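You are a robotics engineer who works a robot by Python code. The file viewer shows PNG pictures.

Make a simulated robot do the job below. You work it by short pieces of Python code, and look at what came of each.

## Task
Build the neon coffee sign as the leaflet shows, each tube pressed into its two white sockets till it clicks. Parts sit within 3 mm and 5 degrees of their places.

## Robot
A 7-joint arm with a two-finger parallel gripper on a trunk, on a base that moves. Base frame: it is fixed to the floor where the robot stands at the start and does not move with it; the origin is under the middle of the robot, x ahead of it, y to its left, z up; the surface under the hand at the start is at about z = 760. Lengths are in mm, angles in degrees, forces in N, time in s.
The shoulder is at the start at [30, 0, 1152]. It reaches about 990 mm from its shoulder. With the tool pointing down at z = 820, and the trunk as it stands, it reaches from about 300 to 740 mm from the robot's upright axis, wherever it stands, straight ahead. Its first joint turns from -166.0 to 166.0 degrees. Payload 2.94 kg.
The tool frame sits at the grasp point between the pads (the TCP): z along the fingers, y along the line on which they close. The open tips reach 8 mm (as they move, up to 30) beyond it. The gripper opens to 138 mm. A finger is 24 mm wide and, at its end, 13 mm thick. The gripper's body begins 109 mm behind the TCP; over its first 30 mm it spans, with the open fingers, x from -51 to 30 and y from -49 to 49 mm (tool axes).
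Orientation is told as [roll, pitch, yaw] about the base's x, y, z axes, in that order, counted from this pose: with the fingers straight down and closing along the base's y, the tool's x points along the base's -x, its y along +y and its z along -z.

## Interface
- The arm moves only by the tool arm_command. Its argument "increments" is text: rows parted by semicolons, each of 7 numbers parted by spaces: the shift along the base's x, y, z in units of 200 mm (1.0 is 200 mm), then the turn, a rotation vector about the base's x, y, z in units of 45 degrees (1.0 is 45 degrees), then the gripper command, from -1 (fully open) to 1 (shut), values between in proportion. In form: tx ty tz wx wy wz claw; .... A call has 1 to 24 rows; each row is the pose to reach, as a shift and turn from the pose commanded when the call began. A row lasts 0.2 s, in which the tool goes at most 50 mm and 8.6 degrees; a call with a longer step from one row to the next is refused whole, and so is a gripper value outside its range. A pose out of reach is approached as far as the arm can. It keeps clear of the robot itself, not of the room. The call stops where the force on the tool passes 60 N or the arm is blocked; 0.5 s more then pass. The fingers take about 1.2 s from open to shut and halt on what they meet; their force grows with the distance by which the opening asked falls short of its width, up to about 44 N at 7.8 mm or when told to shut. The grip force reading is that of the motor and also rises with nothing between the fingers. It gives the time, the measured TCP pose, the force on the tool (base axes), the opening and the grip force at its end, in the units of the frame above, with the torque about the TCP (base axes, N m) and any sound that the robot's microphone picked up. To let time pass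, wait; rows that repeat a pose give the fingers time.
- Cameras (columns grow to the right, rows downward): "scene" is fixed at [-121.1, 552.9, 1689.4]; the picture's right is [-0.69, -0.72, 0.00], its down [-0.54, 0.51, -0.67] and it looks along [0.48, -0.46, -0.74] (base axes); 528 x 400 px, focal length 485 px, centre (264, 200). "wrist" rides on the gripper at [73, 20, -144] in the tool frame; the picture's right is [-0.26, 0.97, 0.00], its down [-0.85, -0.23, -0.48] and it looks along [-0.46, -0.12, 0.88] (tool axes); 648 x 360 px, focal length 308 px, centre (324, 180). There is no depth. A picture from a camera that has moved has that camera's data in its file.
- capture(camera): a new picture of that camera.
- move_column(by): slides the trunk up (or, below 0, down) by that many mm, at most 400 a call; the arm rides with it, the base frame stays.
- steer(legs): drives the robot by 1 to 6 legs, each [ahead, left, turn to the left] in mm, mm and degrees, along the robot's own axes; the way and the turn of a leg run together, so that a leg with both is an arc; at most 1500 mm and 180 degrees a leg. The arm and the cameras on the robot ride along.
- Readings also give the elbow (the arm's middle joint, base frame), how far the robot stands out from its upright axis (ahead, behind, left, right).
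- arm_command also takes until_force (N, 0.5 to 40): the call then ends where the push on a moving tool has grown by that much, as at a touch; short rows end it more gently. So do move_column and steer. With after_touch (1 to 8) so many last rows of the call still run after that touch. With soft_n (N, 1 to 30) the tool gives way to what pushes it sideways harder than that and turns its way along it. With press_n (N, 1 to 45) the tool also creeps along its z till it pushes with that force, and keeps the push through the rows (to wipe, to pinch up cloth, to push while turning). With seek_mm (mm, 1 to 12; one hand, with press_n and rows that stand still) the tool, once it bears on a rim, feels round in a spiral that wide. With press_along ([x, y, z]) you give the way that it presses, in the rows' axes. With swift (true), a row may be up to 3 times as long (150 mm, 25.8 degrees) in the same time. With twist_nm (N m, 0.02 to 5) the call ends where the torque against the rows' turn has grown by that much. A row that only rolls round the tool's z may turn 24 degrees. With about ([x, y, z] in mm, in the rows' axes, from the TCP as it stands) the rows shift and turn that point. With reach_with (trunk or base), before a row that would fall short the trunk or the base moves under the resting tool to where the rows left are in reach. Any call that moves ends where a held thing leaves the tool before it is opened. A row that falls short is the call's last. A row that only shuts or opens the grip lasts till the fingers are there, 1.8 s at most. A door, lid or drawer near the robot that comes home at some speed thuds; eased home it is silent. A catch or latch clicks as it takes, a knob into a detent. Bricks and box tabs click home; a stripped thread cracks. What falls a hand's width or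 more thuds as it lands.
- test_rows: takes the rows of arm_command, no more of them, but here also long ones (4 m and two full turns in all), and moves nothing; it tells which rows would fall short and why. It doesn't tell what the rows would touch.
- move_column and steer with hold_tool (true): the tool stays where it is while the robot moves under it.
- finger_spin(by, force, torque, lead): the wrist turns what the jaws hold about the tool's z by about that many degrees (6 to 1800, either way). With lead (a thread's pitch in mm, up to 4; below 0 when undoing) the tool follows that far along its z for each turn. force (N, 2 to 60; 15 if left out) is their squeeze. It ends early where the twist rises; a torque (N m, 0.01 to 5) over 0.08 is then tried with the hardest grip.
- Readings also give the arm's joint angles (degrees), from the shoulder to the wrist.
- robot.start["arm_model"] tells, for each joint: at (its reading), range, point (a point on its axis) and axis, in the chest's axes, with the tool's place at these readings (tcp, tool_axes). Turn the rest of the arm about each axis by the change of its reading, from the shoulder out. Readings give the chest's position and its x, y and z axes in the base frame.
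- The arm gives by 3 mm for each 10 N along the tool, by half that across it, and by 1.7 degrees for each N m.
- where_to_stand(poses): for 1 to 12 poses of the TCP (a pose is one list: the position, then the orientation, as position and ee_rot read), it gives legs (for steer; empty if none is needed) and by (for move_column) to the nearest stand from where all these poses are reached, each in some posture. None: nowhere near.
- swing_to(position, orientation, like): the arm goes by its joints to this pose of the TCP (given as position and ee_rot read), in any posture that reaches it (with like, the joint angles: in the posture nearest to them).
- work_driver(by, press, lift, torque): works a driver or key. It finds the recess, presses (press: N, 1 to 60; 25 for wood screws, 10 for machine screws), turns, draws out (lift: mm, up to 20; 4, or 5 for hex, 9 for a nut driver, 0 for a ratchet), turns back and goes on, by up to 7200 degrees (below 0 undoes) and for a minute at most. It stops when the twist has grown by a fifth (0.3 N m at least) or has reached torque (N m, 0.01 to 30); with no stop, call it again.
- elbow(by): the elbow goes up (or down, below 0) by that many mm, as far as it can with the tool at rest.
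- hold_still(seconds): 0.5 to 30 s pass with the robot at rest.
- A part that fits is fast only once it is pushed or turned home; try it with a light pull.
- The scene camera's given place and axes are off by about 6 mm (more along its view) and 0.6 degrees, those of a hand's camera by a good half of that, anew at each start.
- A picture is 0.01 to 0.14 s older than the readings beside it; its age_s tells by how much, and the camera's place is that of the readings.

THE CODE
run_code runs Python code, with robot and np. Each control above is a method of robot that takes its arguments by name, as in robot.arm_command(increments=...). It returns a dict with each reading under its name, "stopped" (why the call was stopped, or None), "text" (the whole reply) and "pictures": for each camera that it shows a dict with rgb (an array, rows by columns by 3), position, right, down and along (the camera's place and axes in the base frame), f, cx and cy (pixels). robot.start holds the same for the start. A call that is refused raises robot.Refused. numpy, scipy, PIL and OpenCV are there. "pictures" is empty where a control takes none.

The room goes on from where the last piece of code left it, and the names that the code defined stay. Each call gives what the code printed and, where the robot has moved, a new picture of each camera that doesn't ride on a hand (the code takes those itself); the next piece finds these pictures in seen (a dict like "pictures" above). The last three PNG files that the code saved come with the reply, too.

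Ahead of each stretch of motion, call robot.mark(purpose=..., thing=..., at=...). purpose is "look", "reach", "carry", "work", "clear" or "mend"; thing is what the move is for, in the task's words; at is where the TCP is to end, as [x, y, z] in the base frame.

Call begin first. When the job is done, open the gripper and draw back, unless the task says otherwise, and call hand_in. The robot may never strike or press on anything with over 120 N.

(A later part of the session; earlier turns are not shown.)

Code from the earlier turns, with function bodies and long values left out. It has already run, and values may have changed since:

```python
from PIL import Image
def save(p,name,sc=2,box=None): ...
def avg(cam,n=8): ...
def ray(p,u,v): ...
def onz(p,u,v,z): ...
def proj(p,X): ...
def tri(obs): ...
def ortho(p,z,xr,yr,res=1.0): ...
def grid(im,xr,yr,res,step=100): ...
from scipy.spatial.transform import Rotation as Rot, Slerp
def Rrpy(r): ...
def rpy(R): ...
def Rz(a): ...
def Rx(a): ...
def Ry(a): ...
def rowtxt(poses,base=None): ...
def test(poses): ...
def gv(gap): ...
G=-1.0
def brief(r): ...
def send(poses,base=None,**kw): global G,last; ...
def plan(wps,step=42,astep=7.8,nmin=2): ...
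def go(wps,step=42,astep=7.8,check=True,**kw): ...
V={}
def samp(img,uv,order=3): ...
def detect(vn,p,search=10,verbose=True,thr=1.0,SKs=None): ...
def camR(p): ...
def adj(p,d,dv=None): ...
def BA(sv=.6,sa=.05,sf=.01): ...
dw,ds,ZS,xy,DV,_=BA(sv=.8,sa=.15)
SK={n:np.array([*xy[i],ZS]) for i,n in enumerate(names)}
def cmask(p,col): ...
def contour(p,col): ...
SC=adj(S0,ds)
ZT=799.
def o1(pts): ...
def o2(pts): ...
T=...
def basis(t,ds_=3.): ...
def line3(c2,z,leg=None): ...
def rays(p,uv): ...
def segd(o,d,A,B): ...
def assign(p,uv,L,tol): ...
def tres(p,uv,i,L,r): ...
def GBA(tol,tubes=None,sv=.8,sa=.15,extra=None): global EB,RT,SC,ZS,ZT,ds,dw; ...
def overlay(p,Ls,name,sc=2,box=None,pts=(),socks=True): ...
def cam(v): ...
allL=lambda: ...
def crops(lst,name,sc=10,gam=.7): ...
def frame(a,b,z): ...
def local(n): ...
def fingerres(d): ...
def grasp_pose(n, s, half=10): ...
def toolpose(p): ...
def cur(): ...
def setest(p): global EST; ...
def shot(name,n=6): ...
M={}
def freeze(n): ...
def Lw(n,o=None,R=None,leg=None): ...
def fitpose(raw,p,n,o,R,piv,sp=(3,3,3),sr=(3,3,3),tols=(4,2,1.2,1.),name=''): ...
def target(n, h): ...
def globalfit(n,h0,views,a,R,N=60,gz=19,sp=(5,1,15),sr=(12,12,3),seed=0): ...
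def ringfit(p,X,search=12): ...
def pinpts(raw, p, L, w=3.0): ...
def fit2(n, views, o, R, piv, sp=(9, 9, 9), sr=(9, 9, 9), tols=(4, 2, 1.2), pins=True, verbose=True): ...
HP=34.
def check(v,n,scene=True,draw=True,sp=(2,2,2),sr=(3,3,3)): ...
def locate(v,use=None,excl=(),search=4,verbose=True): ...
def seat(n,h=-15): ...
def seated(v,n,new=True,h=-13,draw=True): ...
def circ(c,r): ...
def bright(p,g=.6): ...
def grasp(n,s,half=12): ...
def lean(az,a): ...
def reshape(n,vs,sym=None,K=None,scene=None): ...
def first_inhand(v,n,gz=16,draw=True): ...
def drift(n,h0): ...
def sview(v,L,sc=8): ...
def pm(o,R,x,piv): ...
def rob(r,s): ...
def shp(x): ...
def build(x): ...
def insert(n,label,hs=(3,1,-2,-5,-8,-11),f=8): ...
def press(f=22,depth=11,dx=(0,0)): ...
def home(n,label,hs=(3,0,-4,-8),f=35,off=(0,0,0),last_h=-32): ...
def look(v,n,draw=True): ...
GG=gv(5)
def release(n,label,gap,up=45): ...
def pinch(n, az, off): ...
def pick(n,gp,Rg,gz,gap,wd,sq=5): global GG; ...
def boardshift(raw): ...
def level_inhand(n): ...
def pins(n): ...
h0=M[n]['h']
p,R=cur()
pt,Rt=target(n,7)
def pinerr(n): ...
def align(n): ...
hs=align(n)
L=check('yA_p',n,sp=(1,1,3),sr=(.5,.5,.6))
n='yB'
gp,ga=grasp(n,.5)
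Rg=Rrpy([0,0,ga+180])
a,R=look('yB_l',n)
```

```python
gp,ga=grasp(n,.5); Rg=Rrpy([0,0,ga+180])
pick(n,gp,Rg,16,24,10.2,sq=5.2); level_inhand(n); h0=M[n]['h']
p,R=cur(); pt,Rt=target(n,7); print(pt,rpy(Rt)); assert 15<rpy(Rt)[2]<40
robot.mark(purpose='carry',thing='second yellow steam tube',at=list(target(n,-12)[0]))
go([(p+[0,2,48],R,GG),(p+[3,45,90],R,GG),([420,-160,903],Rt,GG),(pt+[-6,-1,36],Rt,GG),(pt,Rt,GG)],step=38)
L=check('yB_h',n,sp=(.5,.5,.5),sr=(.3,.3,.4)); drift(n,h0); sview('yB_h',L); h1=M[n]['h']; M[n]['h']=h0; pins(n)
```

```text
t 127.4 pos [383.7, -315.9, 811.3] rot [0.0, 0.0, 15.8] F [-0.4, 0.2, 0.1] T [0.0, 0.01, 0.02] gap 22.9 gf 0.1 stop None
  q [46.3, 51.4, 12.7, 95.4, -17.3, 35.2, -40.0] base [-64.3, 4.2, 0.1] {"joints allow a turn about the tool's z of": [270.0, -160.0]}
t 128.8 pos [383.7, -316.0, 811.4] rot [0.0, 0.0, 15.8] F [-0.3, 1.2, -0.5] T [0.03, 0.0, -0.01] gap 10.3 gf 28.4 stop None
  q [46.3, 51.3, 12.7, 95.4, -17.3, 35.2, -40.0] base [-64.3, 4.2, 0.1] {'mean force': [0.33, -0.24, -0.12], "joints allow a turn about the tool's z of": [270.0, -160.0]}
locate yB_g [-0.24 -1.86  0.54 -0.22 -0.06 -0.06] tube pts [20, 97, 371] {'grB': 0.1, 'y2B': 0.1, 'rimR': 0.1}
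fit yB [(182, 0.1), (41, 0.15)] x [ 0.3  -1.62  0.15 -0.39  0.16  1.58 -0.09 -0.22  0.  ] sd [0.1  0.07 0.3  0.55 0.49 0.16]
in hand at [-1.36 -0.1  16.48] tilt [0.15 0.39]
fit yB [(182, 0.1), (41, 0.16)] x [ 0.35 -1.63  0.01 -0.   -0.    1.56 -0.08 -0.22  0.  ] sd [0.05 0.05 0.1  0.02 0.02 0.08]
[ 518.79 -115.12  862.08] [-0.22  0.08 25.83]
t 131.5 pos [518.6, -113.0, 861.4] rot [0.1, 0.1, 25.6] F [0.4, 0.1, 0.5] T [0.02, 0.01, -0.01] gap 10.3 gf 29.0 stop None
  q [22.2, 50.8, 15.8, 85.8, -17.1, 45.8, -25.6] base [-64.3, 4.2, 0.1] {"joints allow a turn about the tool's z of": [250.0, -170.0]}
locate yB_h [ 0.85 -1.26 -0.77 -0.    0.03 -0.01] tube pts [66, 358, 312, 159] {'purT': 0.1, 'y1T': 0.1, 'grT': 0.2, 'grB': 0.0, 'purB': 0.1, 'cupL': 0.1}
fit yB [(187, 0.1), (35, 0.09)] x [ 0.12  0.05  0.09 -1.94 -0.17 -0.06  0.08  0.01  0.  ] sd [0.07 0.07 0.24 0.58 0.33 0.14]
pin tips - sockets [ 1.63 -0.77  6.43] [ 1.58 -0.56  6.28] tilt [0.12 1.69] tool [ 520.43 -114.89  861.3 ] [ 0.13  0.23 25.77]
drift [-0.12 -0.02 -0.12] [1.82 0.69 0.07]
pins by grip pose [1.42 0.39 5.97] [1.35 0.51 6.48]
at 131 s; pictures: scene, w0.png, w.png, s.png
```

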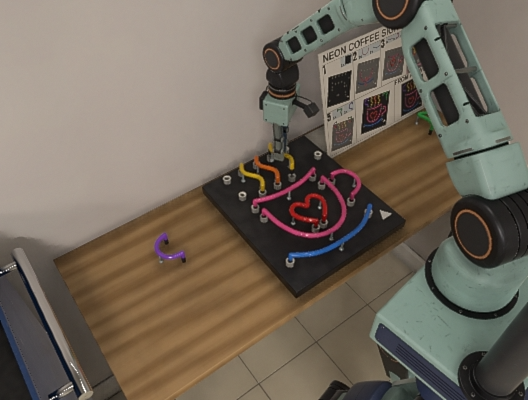

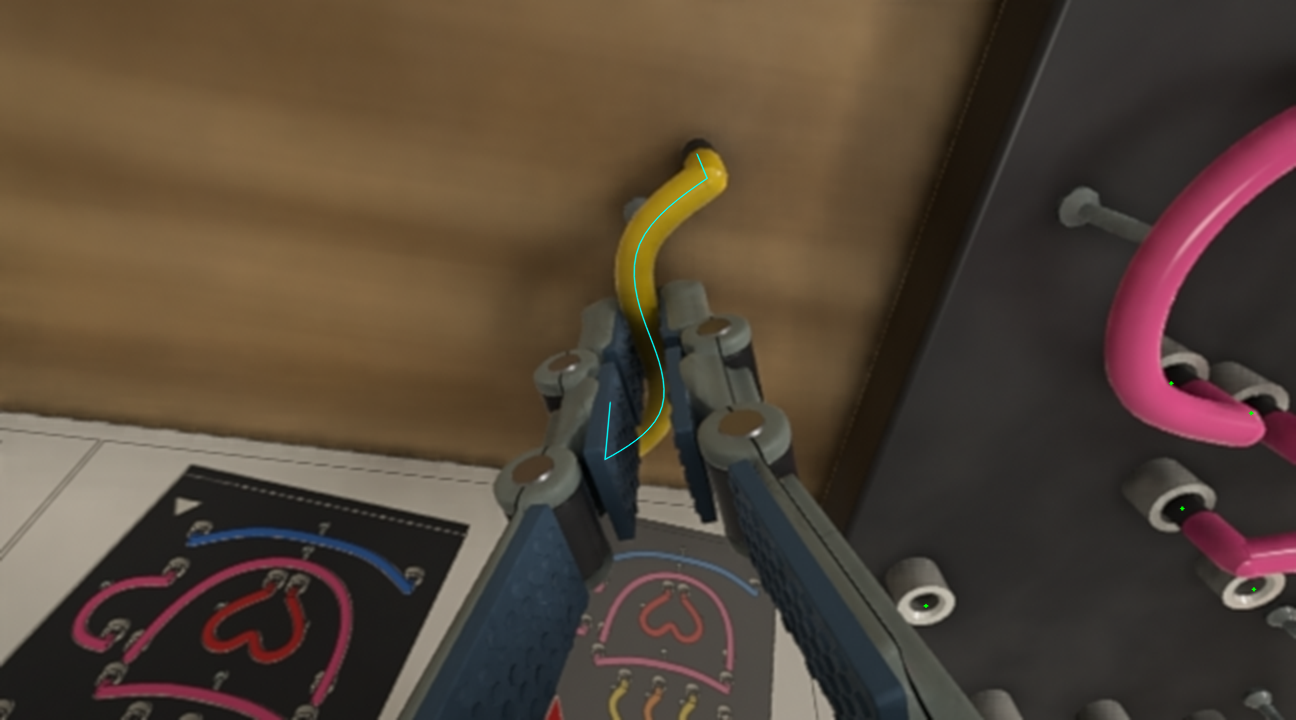

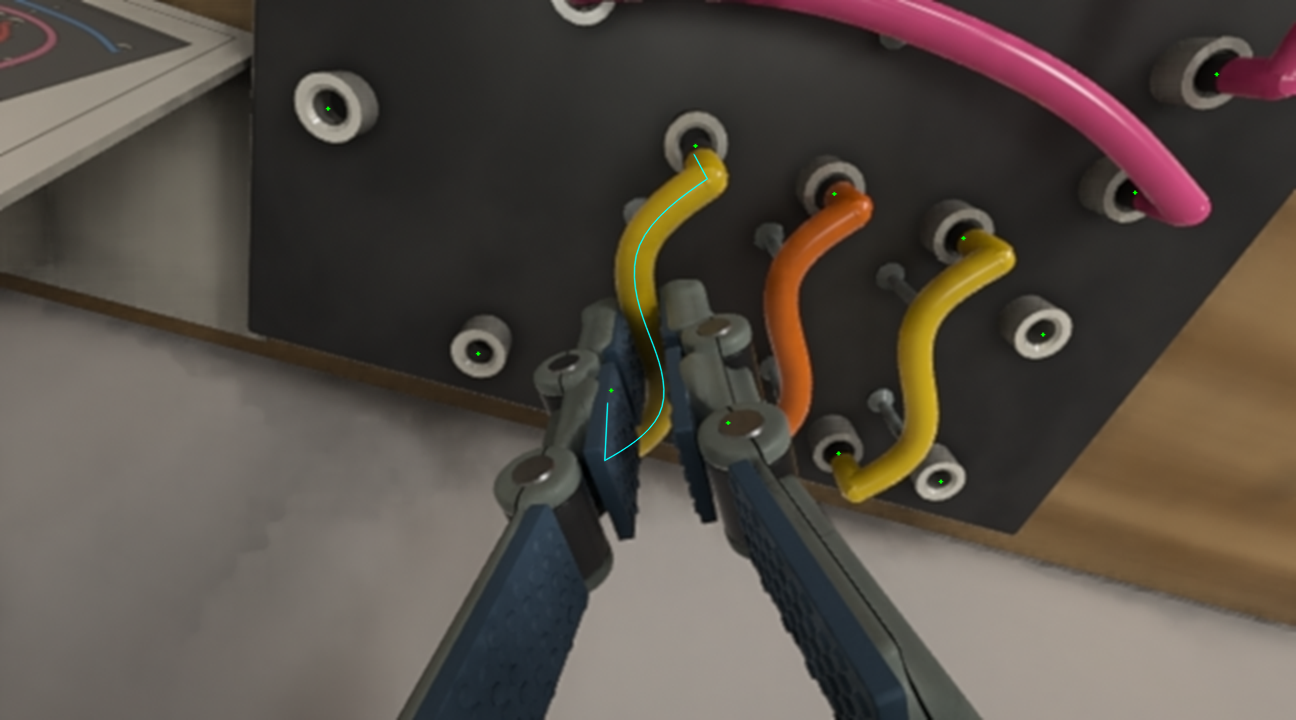

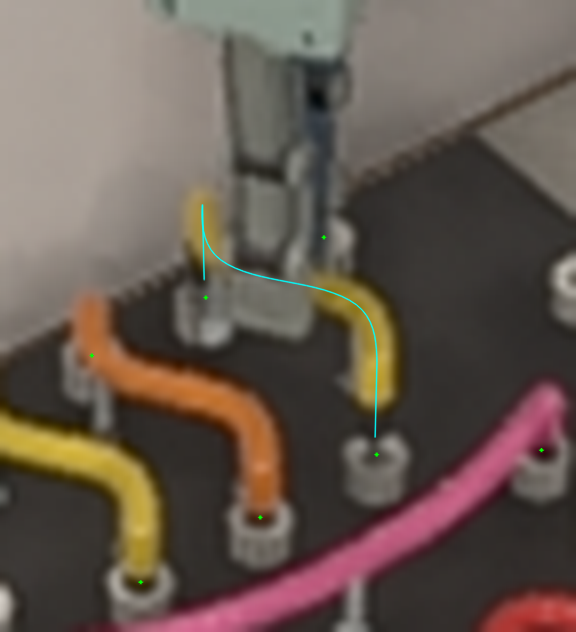

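```python
hs=align(n)
r=home(n,'second yellow steam tube into its sockets',hs=hs,f=26,last_h=-21)
L=check('yB_p',n,sp=(1,1,3),sr=(.5,.5,.6),draw=False); drift(n,h0)
assert r.get('heard')=='snap'
release('yB','second yellow steam tube',20); M['yB'].update(dict(zip('oR',seat('yB',-12.7))))
def plane(p,a,b):
    o,d1=ray(p,*a); _,d2=ray(p,*b); nn=np.cross(d1,d2); nn/=np.linalg.norm(nn); return nn,nn@o
pl=[plane(cam('yB_h'),(0,190/2),(240/2,58/2)),plane(SC,(953/3,163/3),(981/3,460/3)),plane(cam('han_c'),(720/2,522/2),(701/2,716/2)),plane(cam('A'),(458/2,402/2),(333/2,716/2)),plane(cam('I'),(358/2,53/2),(0,108/2)),plane(cam('han_h'),(1022/2,328/2),(1295/2,408/2))]
for z in (770,850,950,1060):
    A_=np.array([q[0][:2] for q in pl]); b_=np.array([q[1]-q[0][2]*z for q in pl]); s=np.linalg.lstsq(A_,b_,rcond=None)[0]; print(z,s,A_@s-b_)
print('top',onz(SC,953/3,163/3,1060),onz(SC,1305/3,15/3,1060),onz(SC,953/3,163/3,1070),onz(SC,1305/3,15/3,1070))
print('leaflet foot',onz(cam('hea_l'),78/2,478/2,762),onz(cam('heart_g'),66/2,521/2,762),onz(cam('yB_l'),1,367/2,762),onz(cam('yB_l'),715/2,448/2,762))
print('table right edge',onz(cam('hea_l'),370/2,1,762),onz(cam('or_l'),259/2,590/2,762))
print('back edge',onz(cam('yB_h'),1,288/2,762),onz(cam('yB_h'),1295/2,628/2,762))
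print('right wall foot',onz(cam('or_l'),1,312/2,0),onz(cam('or_l'),355/2,147/2,0),onz(cam('back'),511/2,2/2,0),onz(cam('back'),562/2,248/2,0))
print(M['green']['c'][::3].T, Lw('green')[[1,len(M['green']['c'])//2,-2]])
def box(x,y,z):
    c=np.array([[x[0],y[0]],[x[1],y[0]],[x[1],y[1]],[x[0],y[1]],[x[0],y[0]]]); a=np.c_[c,[z[0]]*5]; b=np.c_[c,[z[1]]*5]
    return [a,b]+[np.array([a[i],b[i]]) for i in range(4)]
HB=[((-32,32),(-49,49),(-109,-175)),((-55,-30),(-24,24),(-115,-185)),((50,100),(-5,45),(-130,-185))]
ims=[]
for v in ('O','P','yB_h'):
    a,R=toolpose(cam(v)); Ls_=[l@R.T+a for b in HB for l in box(*b)]+[circ([0,0,z],42)@R.T+a for z in(-200,-272)]
    uv=proj(SC,a+R@[0,0,-140]); overlay(bright(adj(V[v]['scene'],ds),.7),Ls_,'tmp.bmp',6,(int(uv[0]-42),int(uv[1]-65),int(uv[0]+42),int(uv[1]+60)),socks=False); ims.append(np.array(Image.open('tmp.bmp')))
Image.fromarray(np.hstack(ims)).save('s.png')
```

```text
pin error [1.42 0.39 5.97 1.35 0.51 6.48]
t 133.5 pos [516.8, -112.6, 842.2] rot [-0.6, -0.2, 25.9] F [-3.4, 0.1, 12.6] T [0.08, 0.05, 0.01] gap 10.3 gf 28.4 stop None
  q [22.5, 52.8, 16.3, 86.4, -19.4, 43.2, -23.9] base [-64.4, 4.2, 0.1] {"joints allow a turn about the tool's z of": [250.0, -170.0], 'heard': 'snap'}
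locate yB_p [ 1.13 -0.99 -0.11 -0.01  0.11  0.04] tube pts [433, 315, 142] {'purT': 0.1, 'y1T': 0.1, 'grT': 0.2, 'grB': 0.0, 'purB': 0.1}
fit yB [(179, 0.14), (44, 0.17)] x [-0.07  0.1   0.69 -0.2   1.3   0.28 -0.03 -0.22  0.  ] sd [0.1  0.07 0.29 0.47 0.39 0.14]
pin tips - sockets [ -0.74   0.17 -13.06] [ -0.86  -0.19 -11.64] tilt [0.94 0.35] tool [ 518.53 -114.98  842.  ] [-0.5  -0.18 25.79]
drift [ 0.03  0.12 -0.72] [-0.38  1.26 -0.29]
t 135.1 pos [515.1, -113.8, 883.7] rot [-0.5, -0.4, 25.7] F [-0.4, 0.3, -0.9] T [-0.02, -0.01, -0.02] gap 20.1 gf 0.1 stop None
  q [23.3, 48.0, 17.4, 87.7, -18.1, 46.5, -24.7] base [-64.3, 4.2, 0.1] {"joints allow a turn about the tool's z of": [250.0, -170.0]}
locate yB_s [ 0.83 -2.36 -0.16 -0.01 -0.05  0.03] tube pts [117, 444, 275, 161] {'purT': 0.1, 'grT': 0.2, 'grB': 0.0, 'purB': 0.1, 'cupL': 0.1}
fit yB [(243, 0.11), (74, 0.09)] x [-0.09  0.08  0.24 -0.97  0.21 -0.04  0.19 -0.09  0.  ] sd [0.08 0.03 0.21 0.58 0.34 0.09]
yB pin tips - sockets [ -0.18  -0.53 -12.82] [ -0.25  -0.46 -12.68] tilt [0.21 0.97]
770 [ 470.71 -255.53] [-0.84 -2.97  0.68 -2.67  1.68 -3.14]
850 [ 494.63 -257.48] [ 1.54 -0.5   1.1  -2.63 -0.23  3.32]
950 [ 524.53 -259.92] [ 4.53  2.59  1.62 -2.57 -2.62 11.4 ]
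1060 [ 557.42 -262.6 ] [ 7.81  5.98  2.2  -2.5  -5.25 20.28]
top [ 545.94 -259.74 1060.  ] [ 489.86 -673.21 1060.  ] [ 535.51 -247.1  1070.  ] [ 480.32 -654.07 1070.  ]
leaflet foot [ 422.58 -673.38  762.  ] [ 423.96 -673.04  762.  ] [ 430.21 -585.38  762.  ] [ 467.61 -286.54  762.  ]
table right edge [ 168.95 -642.62  762.  ] [ 112.49 -632.97  762.  ]
back edge [ 586.35 -375.93  762.  ] [673.23 293.97 762.  ]
right wall foot [ -700.58 -1115.12     0.  ] [-157.11 -621.92    0.  ] [ -91.4  -617.72    0.  ] [ 328.11 -672.12    0.  ]
[[-44.63 -35.34 -27.66 -21.3  -15.96 -11.33  -7.12  -1.77   3.98   9.7   15.68  22.22  29.62  38.16]
 [  0.     3.8    8.57  14.89  23.33  34.47  48.89  43.86  30.83  20.89  13.52   8.2    4.39   1.58]] [[ 339.74 -554.25  796.  ]
 [ 402.48 -565.86  796.  ]
 [ 383.53 -632.04  796.  ]]
at 135 s; pictures: scene, s.png
```

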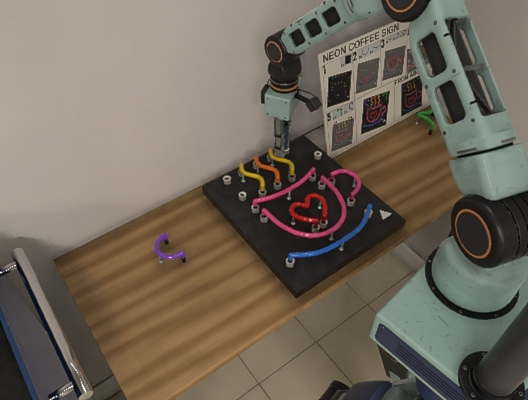

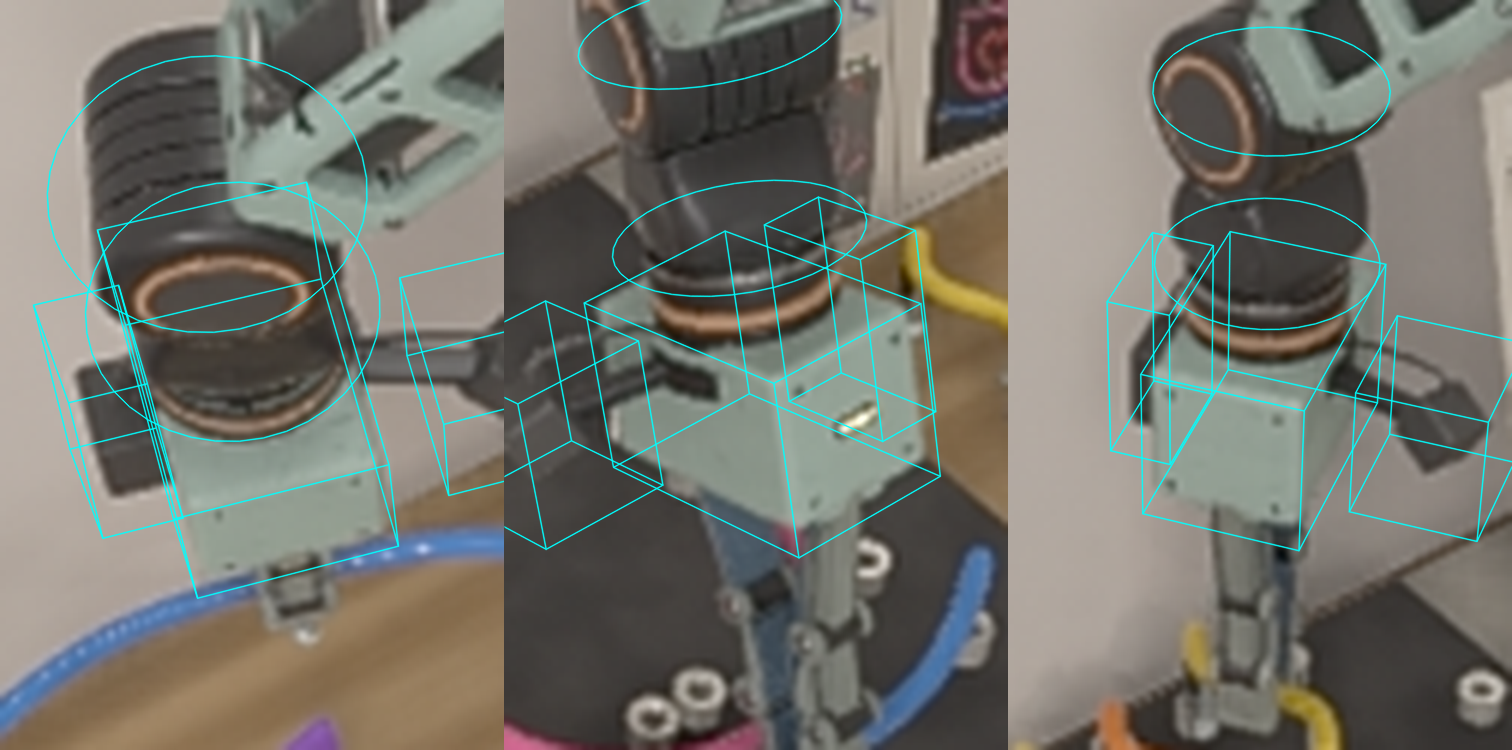

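```python
def handpts(gap):
    P=[]
    for x,y,z in [((-30,30),(-47,47),(-109,-170)),((-51,-30),(-22,22),(-115,-165)),((55,95),(0,40),(-132,-175))]:
        P.append(np.stack(np.meshgrid(np.linspace(*x,7),np.linspace(*y,9),np.linspace(*z,4)),-1).reshape(-1,3))
    P+=[circ([0,0,z],r) for z,r in((-185,36),(-215,42),(-245,48),(-272,53),(-300,48))]
    zs=np.linspace(-109,22,16); yo=np.interp(zs,[-109,-55,-14,22],[47,gap/2+23,gap/2+21,gap/2+14])
    for s in(1,-1):
        for x in(-14,0,14): P.append(np.c_[0*zs+x,s*yo,zs])
    return np.vstack(P)
LA,LB,LC=np.array([472,-252,762.]),np.array([420,-675,762.]),np.array([546,-259,1065.])
def clear(rows,n=None):
    e1=LB-LA; e2=LC-LA; out=[]
    for p,R,g in rows:
        P=handpts((1-g)*69)
        if n is not None: P=np.vstack([P,line3(M[n]['c'],0,HP)@M[n]['h'][1].T+M[n]['h'][0]])
        P=P@R.T+p; st=np.clip(np.linalg.lstsq(np.c_[e1,e2],(P-LA).T,rcond=None)[0].T,0,1)
        out.append([np.linalg.norm(P-LA-st@np.array([e1,e2]),axis=1).min(),(635+.13*P[:,1]-P[:,0]).min(),(P[:,1]+621+.13*P[:,0]).min()])
    out=np.array(out); print('clearance leaflet, back edge, right edge',out.min(0),'at end',out[-1]); return out.min()
n='green'; gp,az,wd=pinch(n,0,-1); Rg=lean(az-90,5)@Rrpy([0,0,az+90]); print(gp,az,wd,rpy(Rg)); GZ=8; gap=wd+12
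q=gp-Rg[:,2]*GZ; M[n]['h']=(Rg.T@(M[n]['o']-q),Rg.T@M[n]['R'])
clear([(q,Rg,gv(gap))]); clear([(*target(n,h),gv(wd+9)) for h in(-17,0,40)],n); print(test([(q,Rg,0)]))
wps=[([400,-185,890],Rrpy([0,0,27]),gv(50)),([345,-400,888],Rg,gv(90)),(gp-Rg[:,2]*72+[-5,25,0],Rg,gv(gap)),(gp-Rg[:,2]*45,Rg,gv(gap))]
assert clear(plan(wps))>2
robot.mark(purpose='reach',thing='green tube',at=list(q))
go(wps,step=38)
a,R=look('gr_l',n); print(R.T@(gp-a))
```

```text
[ 360.76 -593.64  796.  ] -60.626108441667675 99.26910215791924 [ 0.   -5.   29.37]
clearance leaflet, back edge, right edge [ 19.84 141.13  -0.33] at end [ 19.84 141.13  -0.33]
clearance leaflet, back edge, right edge [ 15.06  25.51 434.81] at end [ 19.    25.51 434.81]
every row is in reach
clearance leaflet, back edge, right edge [31.14 67.78 -2.27] at end [ 31.14 143.73  -2.27]
Traceback (most recent call last):
  File "code62", line 24, in <module>
    assert clear(plan(wps))>2
           ^^^^^^^^^^^^^^^^^^
AssertionError
at 135 s; pictures: scene
```

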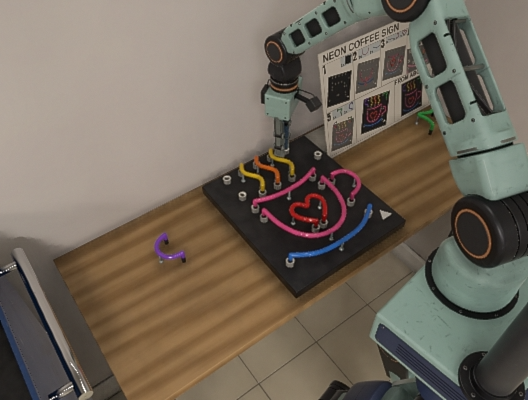

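```python
o,d=ray(SC,390+258/8,30/8)
for g in (0,10,20):
    t=(635+g+.13*o[1]-o[0])/(d[0]-.13*d[1]); X=o+t*d; print('front gap',g,'right gap',-(X[1]+621+.13*X[0]))
Rg=lean(az-90,3.5)@Rrpy([0,0,az+90]); q=gp-Rg[:,2]*GZ; M[n]['h']=(Rg.T@(M[n]['o']-q),Rg.T@M[n]['R']); gap=wd+11
clear([(q,Rg,gv(gap))]); clear([(*target(n,h),gv(wd+9)) for h in(-17,0,40)],n)
wps=[([400,-185,890],Rrpy([0,0,27]),gv(50)),([345,-400,888],Rg,gv(90)),(gp-Rg[:,2]*72+[-5,25,0],Rg,gv(gap)),(gp-Rg[:,2]*45+[0,2,0],Rg,gv(gap))]
assert clear(plan(wps))>0
robot.mark(purpose='reach',thing='green tube',at=list(q))
go(wps,step=38)
a,R=look('gr_l',n); print(R.T@(gp-a))
```

```text
front gap 0 right gap 10.85271321720225
front gap 10 right gap 24.96218423728621
front gap 20 right gap 39.07165525736991
clearance leaflet, back edge, right edge [ 20.3  140.97   0.94] at end [ 20.3  140.97   0.94]
clearance leaflet, back edge, right edge [ 13.47  25.04 434.37] at end [ 15.6   25.04 434.37]
clearance leaflet, back edge, right edge [31.09 67.72  1.58] at end [ 31.09 143.05   1.58]
t 139.2 pos [358.2, -589.1, 841.9] rot [0.2, -3.4, 29.5] F [0.1, 0.3, 1.2] T [-0.01, -0.01, -0.01] gap 111.2 gf 0.1 stop None
  q [61.4, 82.5, 20.0, 23.1, -17.0, 75.6, -83.9] base [-64.3, 4.2, 0.1] {"joints allow a turn about the tool's z of": [260.0, -90.0]}
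locate gr_l [ 0.24 -1.24  1.43 -0.   -0.05 -0.08] tube pts [326] {}
[ 2.79 -3.41 46.81]
at 139 s; pictures: scene, w.png
```

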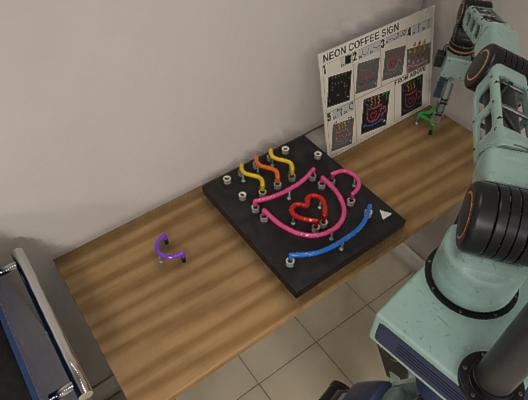

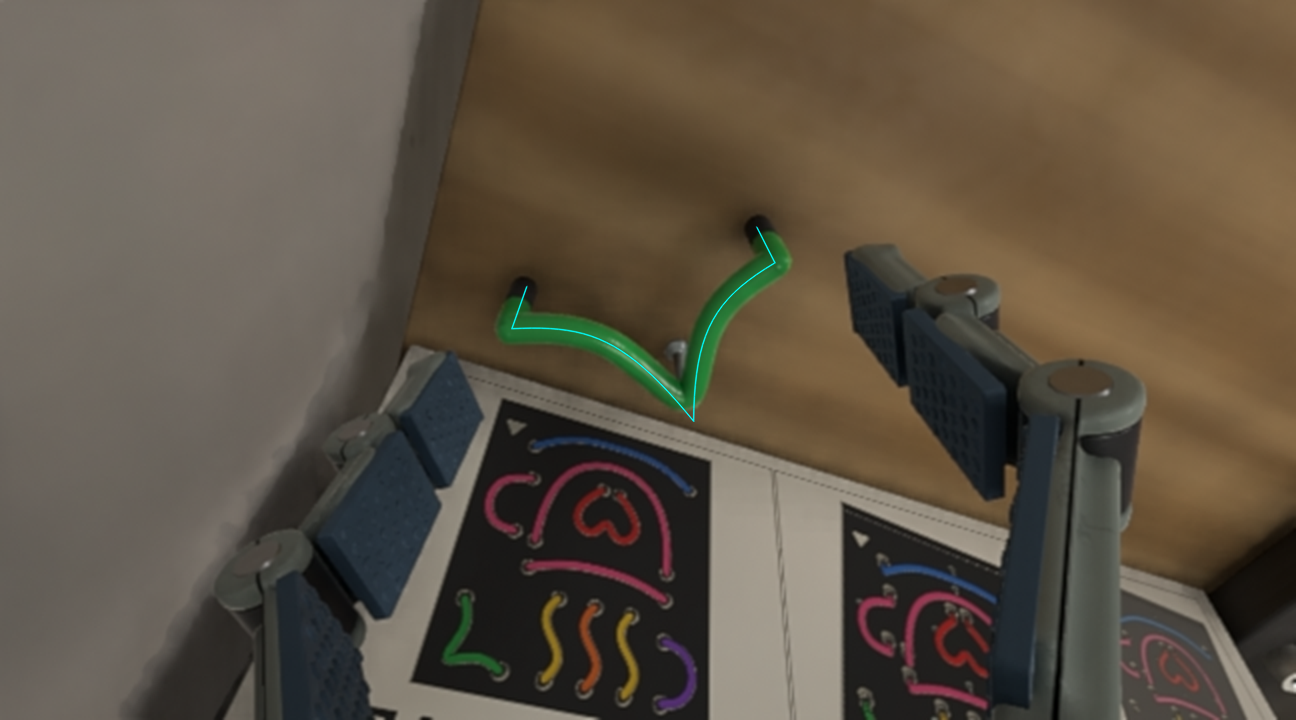

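```python
T[n]['cp'][3]=onz(cam('gr_l'),689/2,398/2,ZT)[:2]; basis(T[n])
keep=[i for i,d in enumerate(T[n]['D']) if abs(d[3]).sum()==0]; T[n]['D']=T[n]['D'][keep]
reshape('green',['start','back','han_c','hea_l','hea_l2','heart_g','or_l','gr_l']); setest(locate('gr_l'))
gp,az,wd=pinch(n,0,0); Rg=lean(az-90,3.5)@Rrpy([0,0,az+90]); print(gp,az,wd)
pick(n,gp,Rg,GZ,gap,wd,sq=6); level_inhand(n); h0=M[n]['h']; print(h0[0],np.degrees(h0[1][:,0]))
p,R=cur(); pt,Rt=target(n,7); print(pt,rpy(Rt))
robot.mark(purpose='carry',thing='green tube',at=list(target(n,-12)[0]))
wps=[(p+[-3,6,40],R,GG),(p+[-18,110,88],Rz(-15)@R,GG),([365,-260,897],Rz(-60)@R,GG)]
clear(plan(wps),n); go(wps,step=38)
L=check('gr_c',n,sp=(1,1,1),sr=(1,1,1)); drift(n,h0)
```

```text
green [(60, 0.14), (127, 0.19), (117, 0.16), (237, 0.26), (271, 0.27), (118, 0.23), (244, 0.26), (129, 0.17), (310, 0.47)] [ 361.34 -593.19  796.  ] -60.33 L 89.91 89.19 shifts [-0.77 -0.11 -0.15 -0.27]
locate gr_l [-0.38 -1.22  1.83 -0.11  0.07  0.03] tube pts [330] {}
[ 361.34 -593.19  796.  ] -60.32665337766684 99.90988231225059
NOT MOVED would fall short: row 3, 4 (row 3: the arm is stretched; short by 8.0 mm and 0.0 degrees; the last pose is in reach with the trunk moved by -50.0 mm; with reach_with the robot looks for a place from which the rows are in reach)
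Traceback (most recent call last):
  File "code64", line 6, in <module>
    pick(n,gp,Rg,GZ,gap,wd,sq=6); level_inhand(n); h0=M[n]['h']; print(h0[0],np.degrees(h0[1][:,0]))
    ~~~~^^^^^^^^^^^^^^^^^^^^^^^^
  File "code46", line 9, in pick
    go([(gp-Rg[:,2]*(gz+22),Rg,gv(gap)),(gp-Rg[:,2]*gz,Rg,gv(gap))],step=18)
    ~~^^^^^^^^^^^^^^^^^^^^^^^^^^^^^^^^^^^^^^^^^^^^^^^^^^^^^^^^^^^^^^^^^^^^^^
  File "code6", line 31, in go
    if 'every row' not in t: print('NOT MOVED',t); raise RuntimeError(t)
                                                   ^^^^^^^^^^^^^^^^^^^^^
RuntimeError: would fall short: row 3, 4 (row 3: the arm is stretched; short by 8.0 mm and 0.0 degrees; the last pose is in reach with the trunk moved by -50.0 mm; with reach_with the robot looks for a place from which the rows are in reach)
at 139 s; pictures: scene
```

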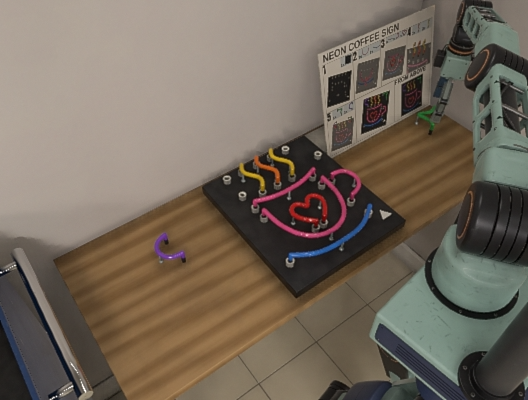

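```python
pg=cam('gr_l')
T[n].update(cusp=4,cp=np.array([onz(adj(V['gr_l'],dw,np.array([.24,-1.24,1.43,0,-.05,-.08])),u_/2,v_/2,ZT)[:2] for u_,v_ in [(775,263),(738,290),(712,325),(698,365),(689,399),(650,368),(610,343),(565,330),(513,328)]])); basis(T[n])
DV['gr_l']=np.array([.24,-1.24,1.43,0,-.05,-.08])
T[n]['D']=np.array([d*(.03 if abs(d[4]).sum()>0 else 1) for d in T[n]['D']])
for i in range(2):
    reshape('green',['start','back','han_c','hea_l','hea_l2','heart_g','or_l','gr_l']); setest(locate('gr_l'))
overlay(cam('gr_l'),[Lw(n,leg=HP)],'w.png',6,(230,95,420,225))
gp,az,wd=pinch(n,0,0); print(gp,az,wd)
for ln in (3.5,7):
    Rg=lean(az-90,ln)@Rrpy([0,0,az+90]); print(ln,test([(gp-Rg[:,2]*GZ+[0,0,k],Rg,0) for k in (37,25,12,0)]))
```

```text
green [(61, 0.07), (144, 0.11), (131, 0.1), (260, 0.09), (291, 0.08), (119, 0.06), (252, 0.12), (136, 0.1), (348, 0.2)] [ 361.55 -593.25  796.  ] -60.53 L 89.35 89.19 shifts [ 0.13  0.01 -0.47 -0.31]
locate gr_l [ 0.27 -1.15  1.46 -0.05 -0.01 -0.08] tube pts [348] {}
green [(61, 0.08), (144, 0.11), (131, 0.1), (260, 0.09), (291, 0.09), (119, 0.06), (252, 0.11), (136, 0.1), (348, 0.2)] [ 361.55 -593.26  796.  ] -60.52 L 89.36 89.19 shifts [ 0.18  0.04 -0.34 -0.3 ]
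locate gr_l [ 0.27 -1.15  1.47 -0.05 -0.01 -0.07] tube pts [348] {}
[ 361.55 -593.26  796.  ] -60.52096375284336 99.36341394512951
3.5 would fall short: row 4 (row 4: the arm is stretched; short by 12.0 mm and 0.0 degrees; the last pose is in reach with the trunk moved by -50.0 mm; with reach_with the robot looks for a place from which the rows are in reach)
7 would fall short: row 4 (row 4: the arm is stretched; short by 12.0 mm and 0.0 degrees; the last pose is in reach with the trunk moved by -50.0 mm; with reach_with the robot looks for a place from which the rows are in reach)
at 139 s; pictures: scene, w.png
```

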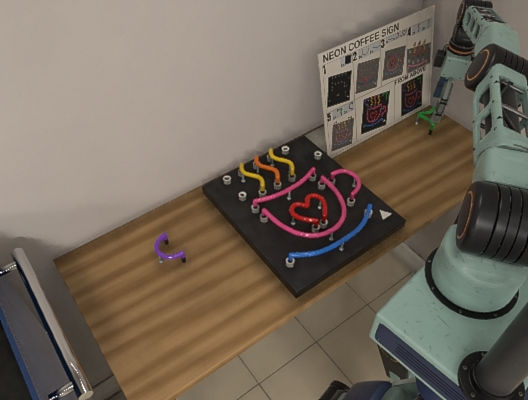

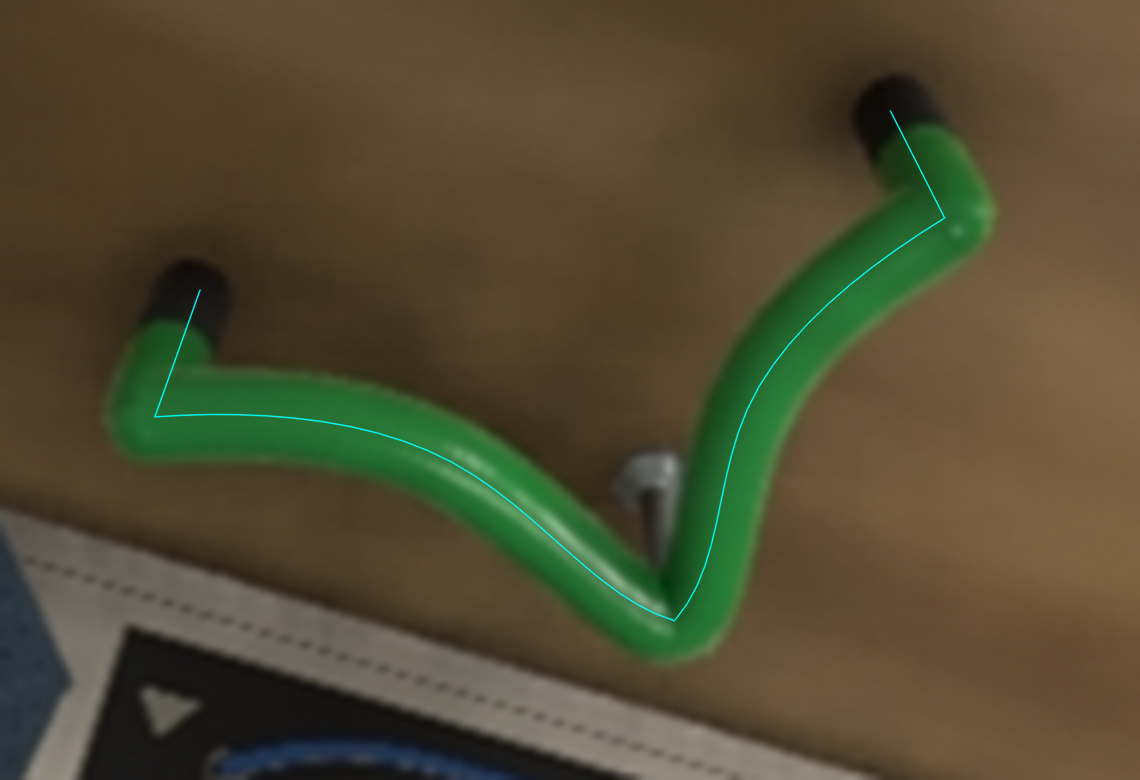

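```python
Rg=lean(az-90,5)@Rrpy([0,0,az+90]); q=gp-Rg[:,2]*GZ
robot.mark(purpose='reach',thing='green tube',at=list(q))
last=robot.move_column(by=-20); brief(last)
a,R=look('gr_l2',n,draw=False); print(R.T@(gp-a))
go([(q+[0,0,13],Rg,gv(gap)),(q,Rg,gv(gap))],step=8)
assert np.linalg.norm(last['force'])<4
GG=gv(wd-6); p,R=cur(); r=send([(p,R,GG),(p,R,GG)])
first_inhand(n+'_g',n,GZ); h0=M[n]['h']; print(h0[0],np.degrees(h0[1][:,0]))
```

```text
t 139.9 pos [359.0, -589.6, 821.3] rot [0.1, -3.4, 29.5] F [0.1, 0.0, -0.3] T [-0.01, -0.01, -0.01] gap 110.9 gf 0.0 stop None
  q [61.4, 82.8, 20.9, 22.4, -18.0, 76.0, -83.7] base [-64.3, 4.2, 0.1] {}
locate gr_l2 [ 0.23 -1.08  2.39 -0.1   0.04 -0.05] tube pts [379] {}
[ 0.43 -2.75 27.78]
t 141.1 pos [359.5, -591.2, 801.8] rot [0.1, -5.2, 29.5] F [-0.1, 0.2, 0.1] T [-0.02, -0.01, 0.01] gap 110.9 gf 0.1 stop None
  q [60.2, 90.1, 22.5, 10.2, -17.5, 80.3, -86.7] base [-64.3, 4.2, 0.1] {"joints allow a turn about the tool's z of": [260.0, -80.0]}
t 142.2 pos [359.6, -591.2, 802.0] rot [0.1, -5.3, 29.5] F [-0.4, 1.3, -0.7] T [0.03, 0.0, 0.03] gap 99.4 gf 25.5 stop None
  q [60.2, 90.0, 22.5, 10.3, -17.5, 80.2, -86.7] base [-64.3, 4.2, 0.1] {'mean force': [0.04, -0.15, 0.09], "joints allow a turn about the tool's z of": [260.0, -80.0]}
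locate green_g [ 0.4  -1.2   0.   -0.15  0.    0.  ] tube pts [] {}
fit green [(376, 0.14), (43, 0.39), (44, 0.11)] x [-0.13  0.75 -1.05 -0.35 -0.44 -0.09 -0.45  0.04  0.56] sd [0.09 0.07 0.11 0.14 0.19 0.09]
in hand at [-14.35 -14.45   8.76] tilt [-0.44  0.35]
[0.06 0.01 7.66] [  0.11 -57.29  -0.56]
at 142 s; pictures: scene, w.png
```

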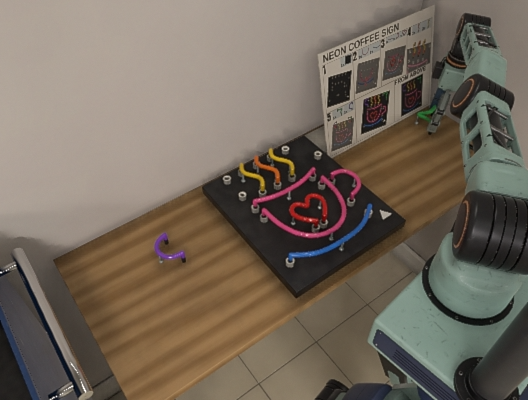

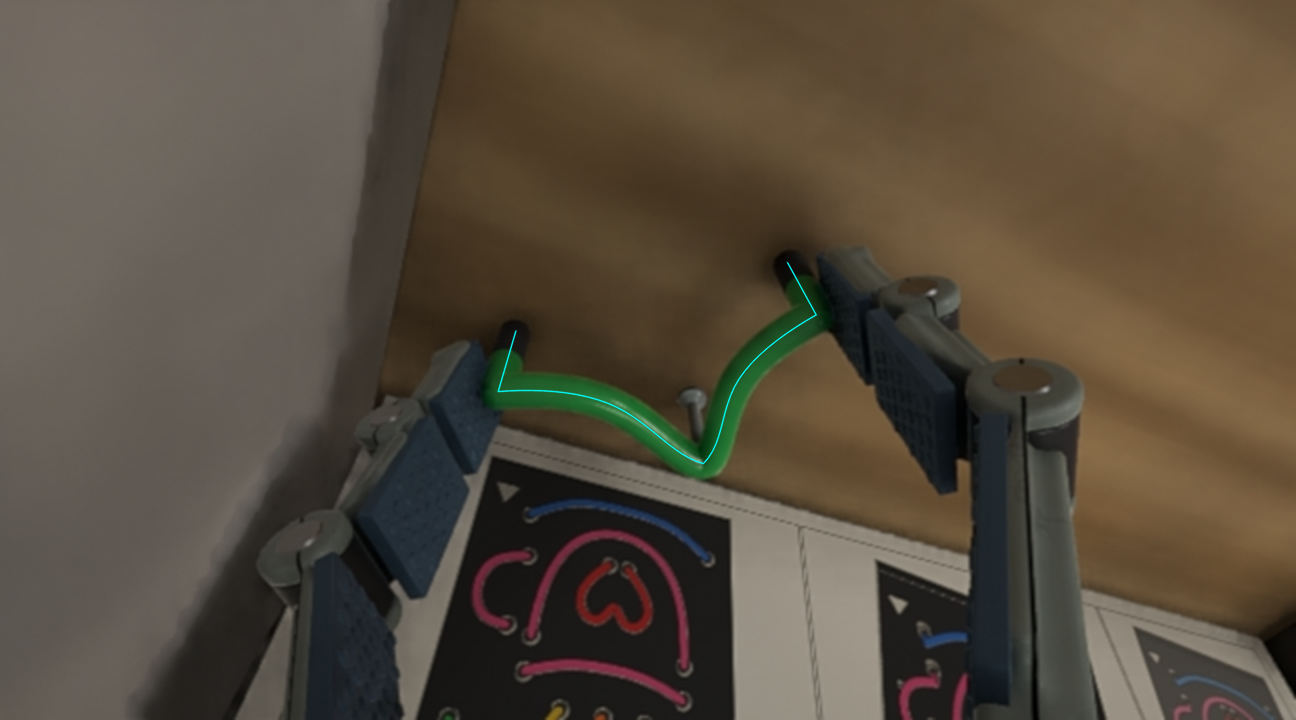

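```python
p,R=cur(); pt,Rt=target(n,7); print(pt,rpy(Rt))
robot.mark(purpose='carry',thing='green tube',at=list(target(n,-12)[0]))
wps=[(p+[-5,8,36],R,GG),(p+[-18,110,88],Rz(-15)@R,GG),([360,-270,897],Rz(-58)@R,GG),([420,-170,897],Rt,GG)]
clear(plan(wps),n); go(wps,step=36)
L=check('gr_c',n,sp=(1,1,1),sr=(1,1,1),draw=False); drift(n,h0)
assert np.linalg.norm(M[n]['h'][0]-h0[0])<2.5 and Rot.from_matrix(M[n]['h'][1]@h0[1].T).magnitude()<.04
pt,Rt=target(n,7); wps=[(pt+[-14,14,36],Rt,GG),(pt+[0,0,16],Rt,GG),(pt,Rt,GG)]
assert clear(plan(wps,10),n)>8; go(wps,step=24)
L=check('gr_h',n,sp=(.7,.7,.7),sr=(.6,.6,.6)); drift(n,h0); sview('gr_h',L)
```

```text
[ 518.99 -195.52  853.11] [  0.55  -4.91 -56.64]
clearance leaflet, back edge, right edge [ 31.67 133.05   9.42] at end [ 73.87 133.05 451.24]
t 145.7 pos [420.1, -169.0, 895.0] rot [0.8, -5.0, -56.6] F [0.0, 0.9, 0.0] T [0.02, -0.02, 0.01] gap 99.4 gf 26.0 stop None
  q [16.4, 32.1, -3.2, 109.3, -1.3, 34.2, 38.5] base [-64.3, 4.2, 0.1] {"joints allow a turn about the tool's z of": [180.0, -260.0]}
locate gr_c [ 3.57 -1.77 -0.27 -0.14  0.26 -0.12] tube pts [259, 59, 220, 291, 213, 398] {'y2B': 0.1, 'hanT': 0.2, 'sauR': 0.1}
fit green [(432, 0.27), (92, 0.17), (10, 0.14)] x [-0.13 -0.18 -0.2   0.45  0.03 -0.15 -0.35 -0.13  0.71] sd [0.1  0.09 0.12 0.27 0.26 0.18]
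pin tips - sockets [-96.32  24.26  50.38] [-96.54  24.26  50.13] tilt [ 0.08 -0.41] tool [ 422.73 -171.32  896.56] [  0.49  -4.92 -56.56]
drift [-0.06 -0.21  0.2 ] [-0.21  0.39  0.17]
clearance leaflet, back edge, right edge [ 15.61  30.77 438.83] at end [ 15.61  30.77 438.83]
t 147.5 pos [516.2, -194.1, 851.2] rot [0.5, -5.5, -56.6] F [0.9, 0.4, -0.6] T [0.0, 0.0, 0.02] gap 99.4 gf 25.9 stop None
  q [16.6, 48.4, -1.9, 86.8, -2.5, 40.2, 40.6] base [-64.3, 4.2, 0.1] {"joints allow a turn about the tool's z of": [170.0, -250.0]}
locate gr_h [ 3.17 -1.13 -0.8  -0.02  0.25  0.05] tube pts [29, 77, 304, 265] {'grT': 0.2, 'grB': 0.0, 'hanT': 0.1}
fit green [(427, 0.25), (82, 0.12), (31, 0.06)] x [-0.1  -0.04 -0.21  0.42 -0.14  0.33 -0.08 -0.05  0.52] sd [0.07 0.09 0.1  0.19 0.14 0.09]
pin tips - sockets [-0.56  1.1   4.2 ] [-0.51  0.7   3.86] tilt [-0.01 -0.38] tool [ 518.68 -194.56  850.54] [  0.21  -5.27 -56.56]
drift [-0.02 -0.31  0.41] [-0.58  0.67 -0.13]
at 148 s; pictures: scene, w.png, s.png
```

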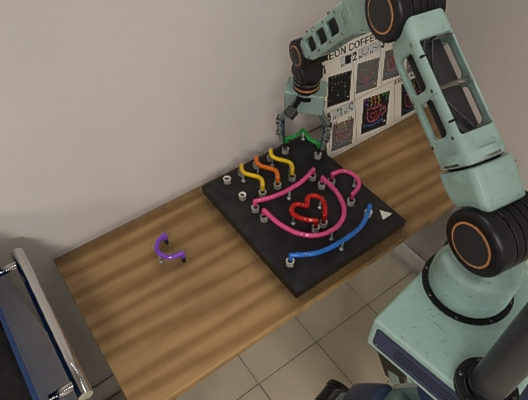

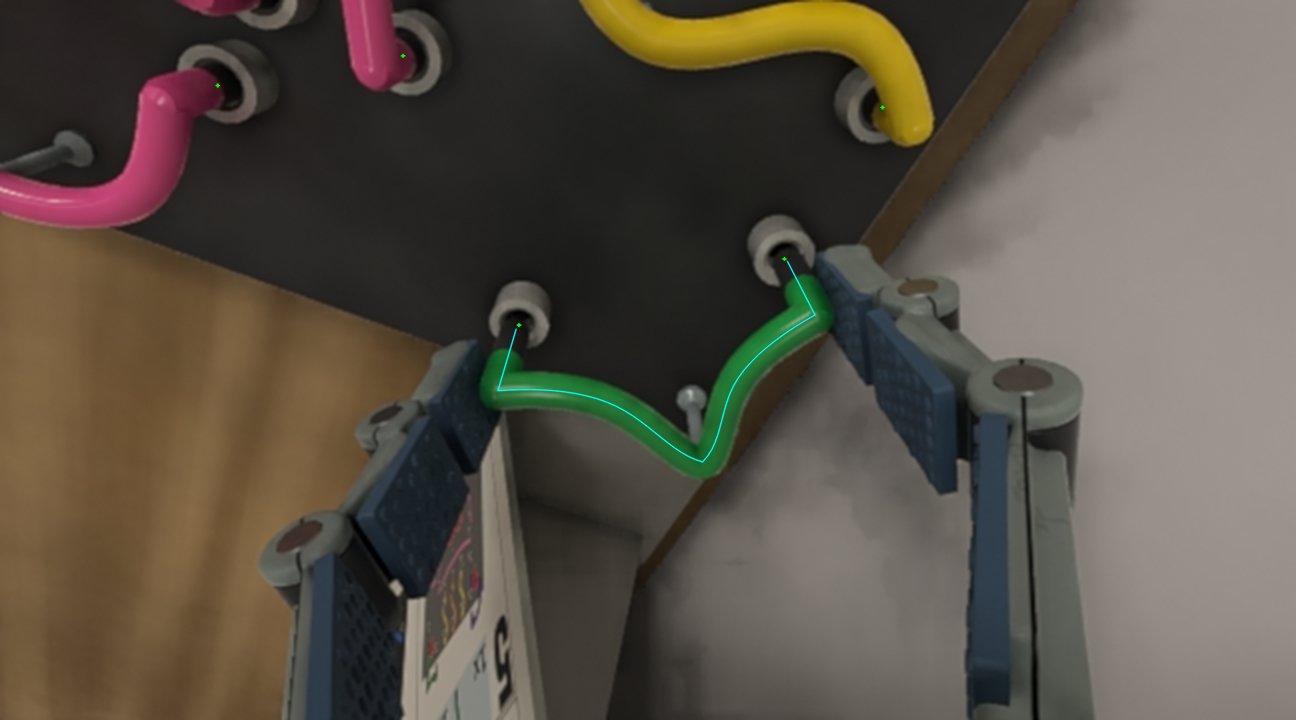

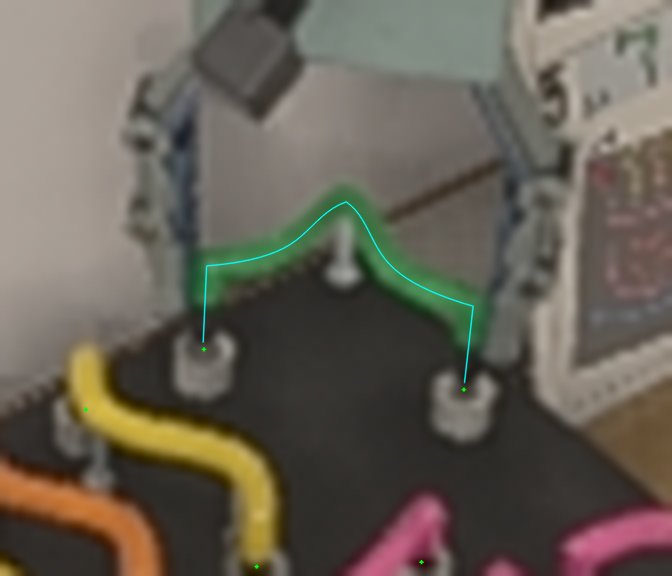

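```python
h0=M[n]['h']
r=home(n,'green tube into its sockets',hs=(2,-1,-4,-8),f=26,last_h=-21)
L=check('gr_p',n,sp=(1,1,3),sr=(1,1,.6),draw=False); drift(n,h0); overlay(cam('gr_p'),[L],'w0.png')
assert r.get('heard')=='snap'
release('green','green tube',108)
n='purple'; print(M[n]['c'][::3].T); gp,az,wd=pinch(n,0,-3); Rg=Rrpy([0,0,az+90]); print(gp,az,wd,rpy(Rg)); GZ=12; gap=wd+14
wps=[([495,-110,892],Rrpy([0,-2,-66]),gv(100)),(gp+[-3,-75,90],Rg,gv(gap)),(gp+[0,0,50],Rg,gv(gap))]
assert clear(plan(wps))>8
robot.mark(purpose='reach',thing='purple tube',at=list(gp+[0,0,GZ]))
go(wps); a,R=look('pu_l',n); print(R.T@(gp-a))
```

```text
t 149.7 pos [518.2, -194.7, 834.0] rot [0.1, -6.0, -56.8] F [1.0, -3.5, 11.9] T [-0.09, 0.09, 0.04] gap 99.4 gf 26.0 stop None
  q [15.8, 50.6, -2.6, 86.4, -2.7, 38.4, 41.4] base [-64.3, 4.2, 0.1] {"joints allow a turn about the tool's z of": [170.0, -250.0], 'heard': 'snap'}
locate gr_p [ 2.63 -1.27 -0.54 -0.28  0.06 -0.1 ] tube pts [44, 92, 332, 230] {'hanT': 0.0}
fit green [(426, 0.21), (82, 0.18), (24, 0.62)] x [ 0.24 -0.45 -0.1   0.61  0.53  0.01  0.15 -0.16  0.15] sd [0.1  0.11 0.14 0.23 0.21 0.16]
pin tips - sockets [  0.34  -0.41 -13.43] [  0.12  -0.39 -13.15] tilt [ 0.26 -0.06] tool [ 519.34 -195.1   833.31] [ -0.09  -6.19 -56.86]
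drift [-0.49 -0.04  0.16] [ 0.1   0.8  -0.03]
t 151.4 pos [512.8, -188.6, 875.0] rot [0.2, -5.7, -56.8] F [0.1, 0.0, 0.1] T [0.0, 0.02, -0.04] gap 108.0 gf 0.0 stop None
  q [15.4, 45.3, -2.7, 88.1, -2.4, 42.1, 41.2] base [-64.3, 4.2, 0.1] {"joints allow a turn about the tool's z of": [170.0, -250.0]}
locate green_s [ 2.99 -0.16  0.45 -0.06  0.19 -0.12] tube pts [52, 86, 335, 317] {'grT': 0.1, 'hanT': 0.0}
fit green [(352, 0.15), (81, 0.09)] x [ 0.02 -0.33 -0.6   0.94 -0.57  0.51  0.2  -0.09  0.  ] sd [0.1  0.12 0.21 0.34 0.3  0.18]
green pin tips - sockets [  0.21   0.61 -12.81] [  0.51  -0.14 -14.37] tilt [-0.57 -0.95]
[[-34.91 -33.47 -31.03 -26.83 -20.28 -12.04  -3.05   6.11  14.93  22.79  28.61  32.16  34.12]
 [  0.    -8.83 -17.79 -25.93 -32.33 -36.67 -38.77 -38.35 -35.51 -30.51 -23.47 -14.92  -5.84]]
[513.63 241.47 796.  ] 178.3886415156334 79.81808629005934 [  0.     0.   -91.61]
clearance leaflet, back edge, right edge [ 44.43  38.2  460.27] at end [446.64  81.55 875.81]
t 154.2 pos [512.4, 242.9, 844.8] rot [0.3, -0.5, -91.8] F [0.1, 0.5, 0.5] T [0.0, 0.03, 0.0] gap 93.5 gf 0.0 stop None
  q [-29.1, 53.9, -8.0, 76.9, 7.8, 49.7, 111.0] base [-64.3, 4.2, 0.1] {"joints allow a turn about the tool's z of": [90.0, -320.0]}
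locate pu_l [ 0.29 -1.62 -0.3   0.12  0.02  0.15] tube pts [352] {'purT': 0.1, 'purB': 0.1}
[ 0.06  0.96 48.39]
at 154 s; pictures: scene, w0.png, w.png
```

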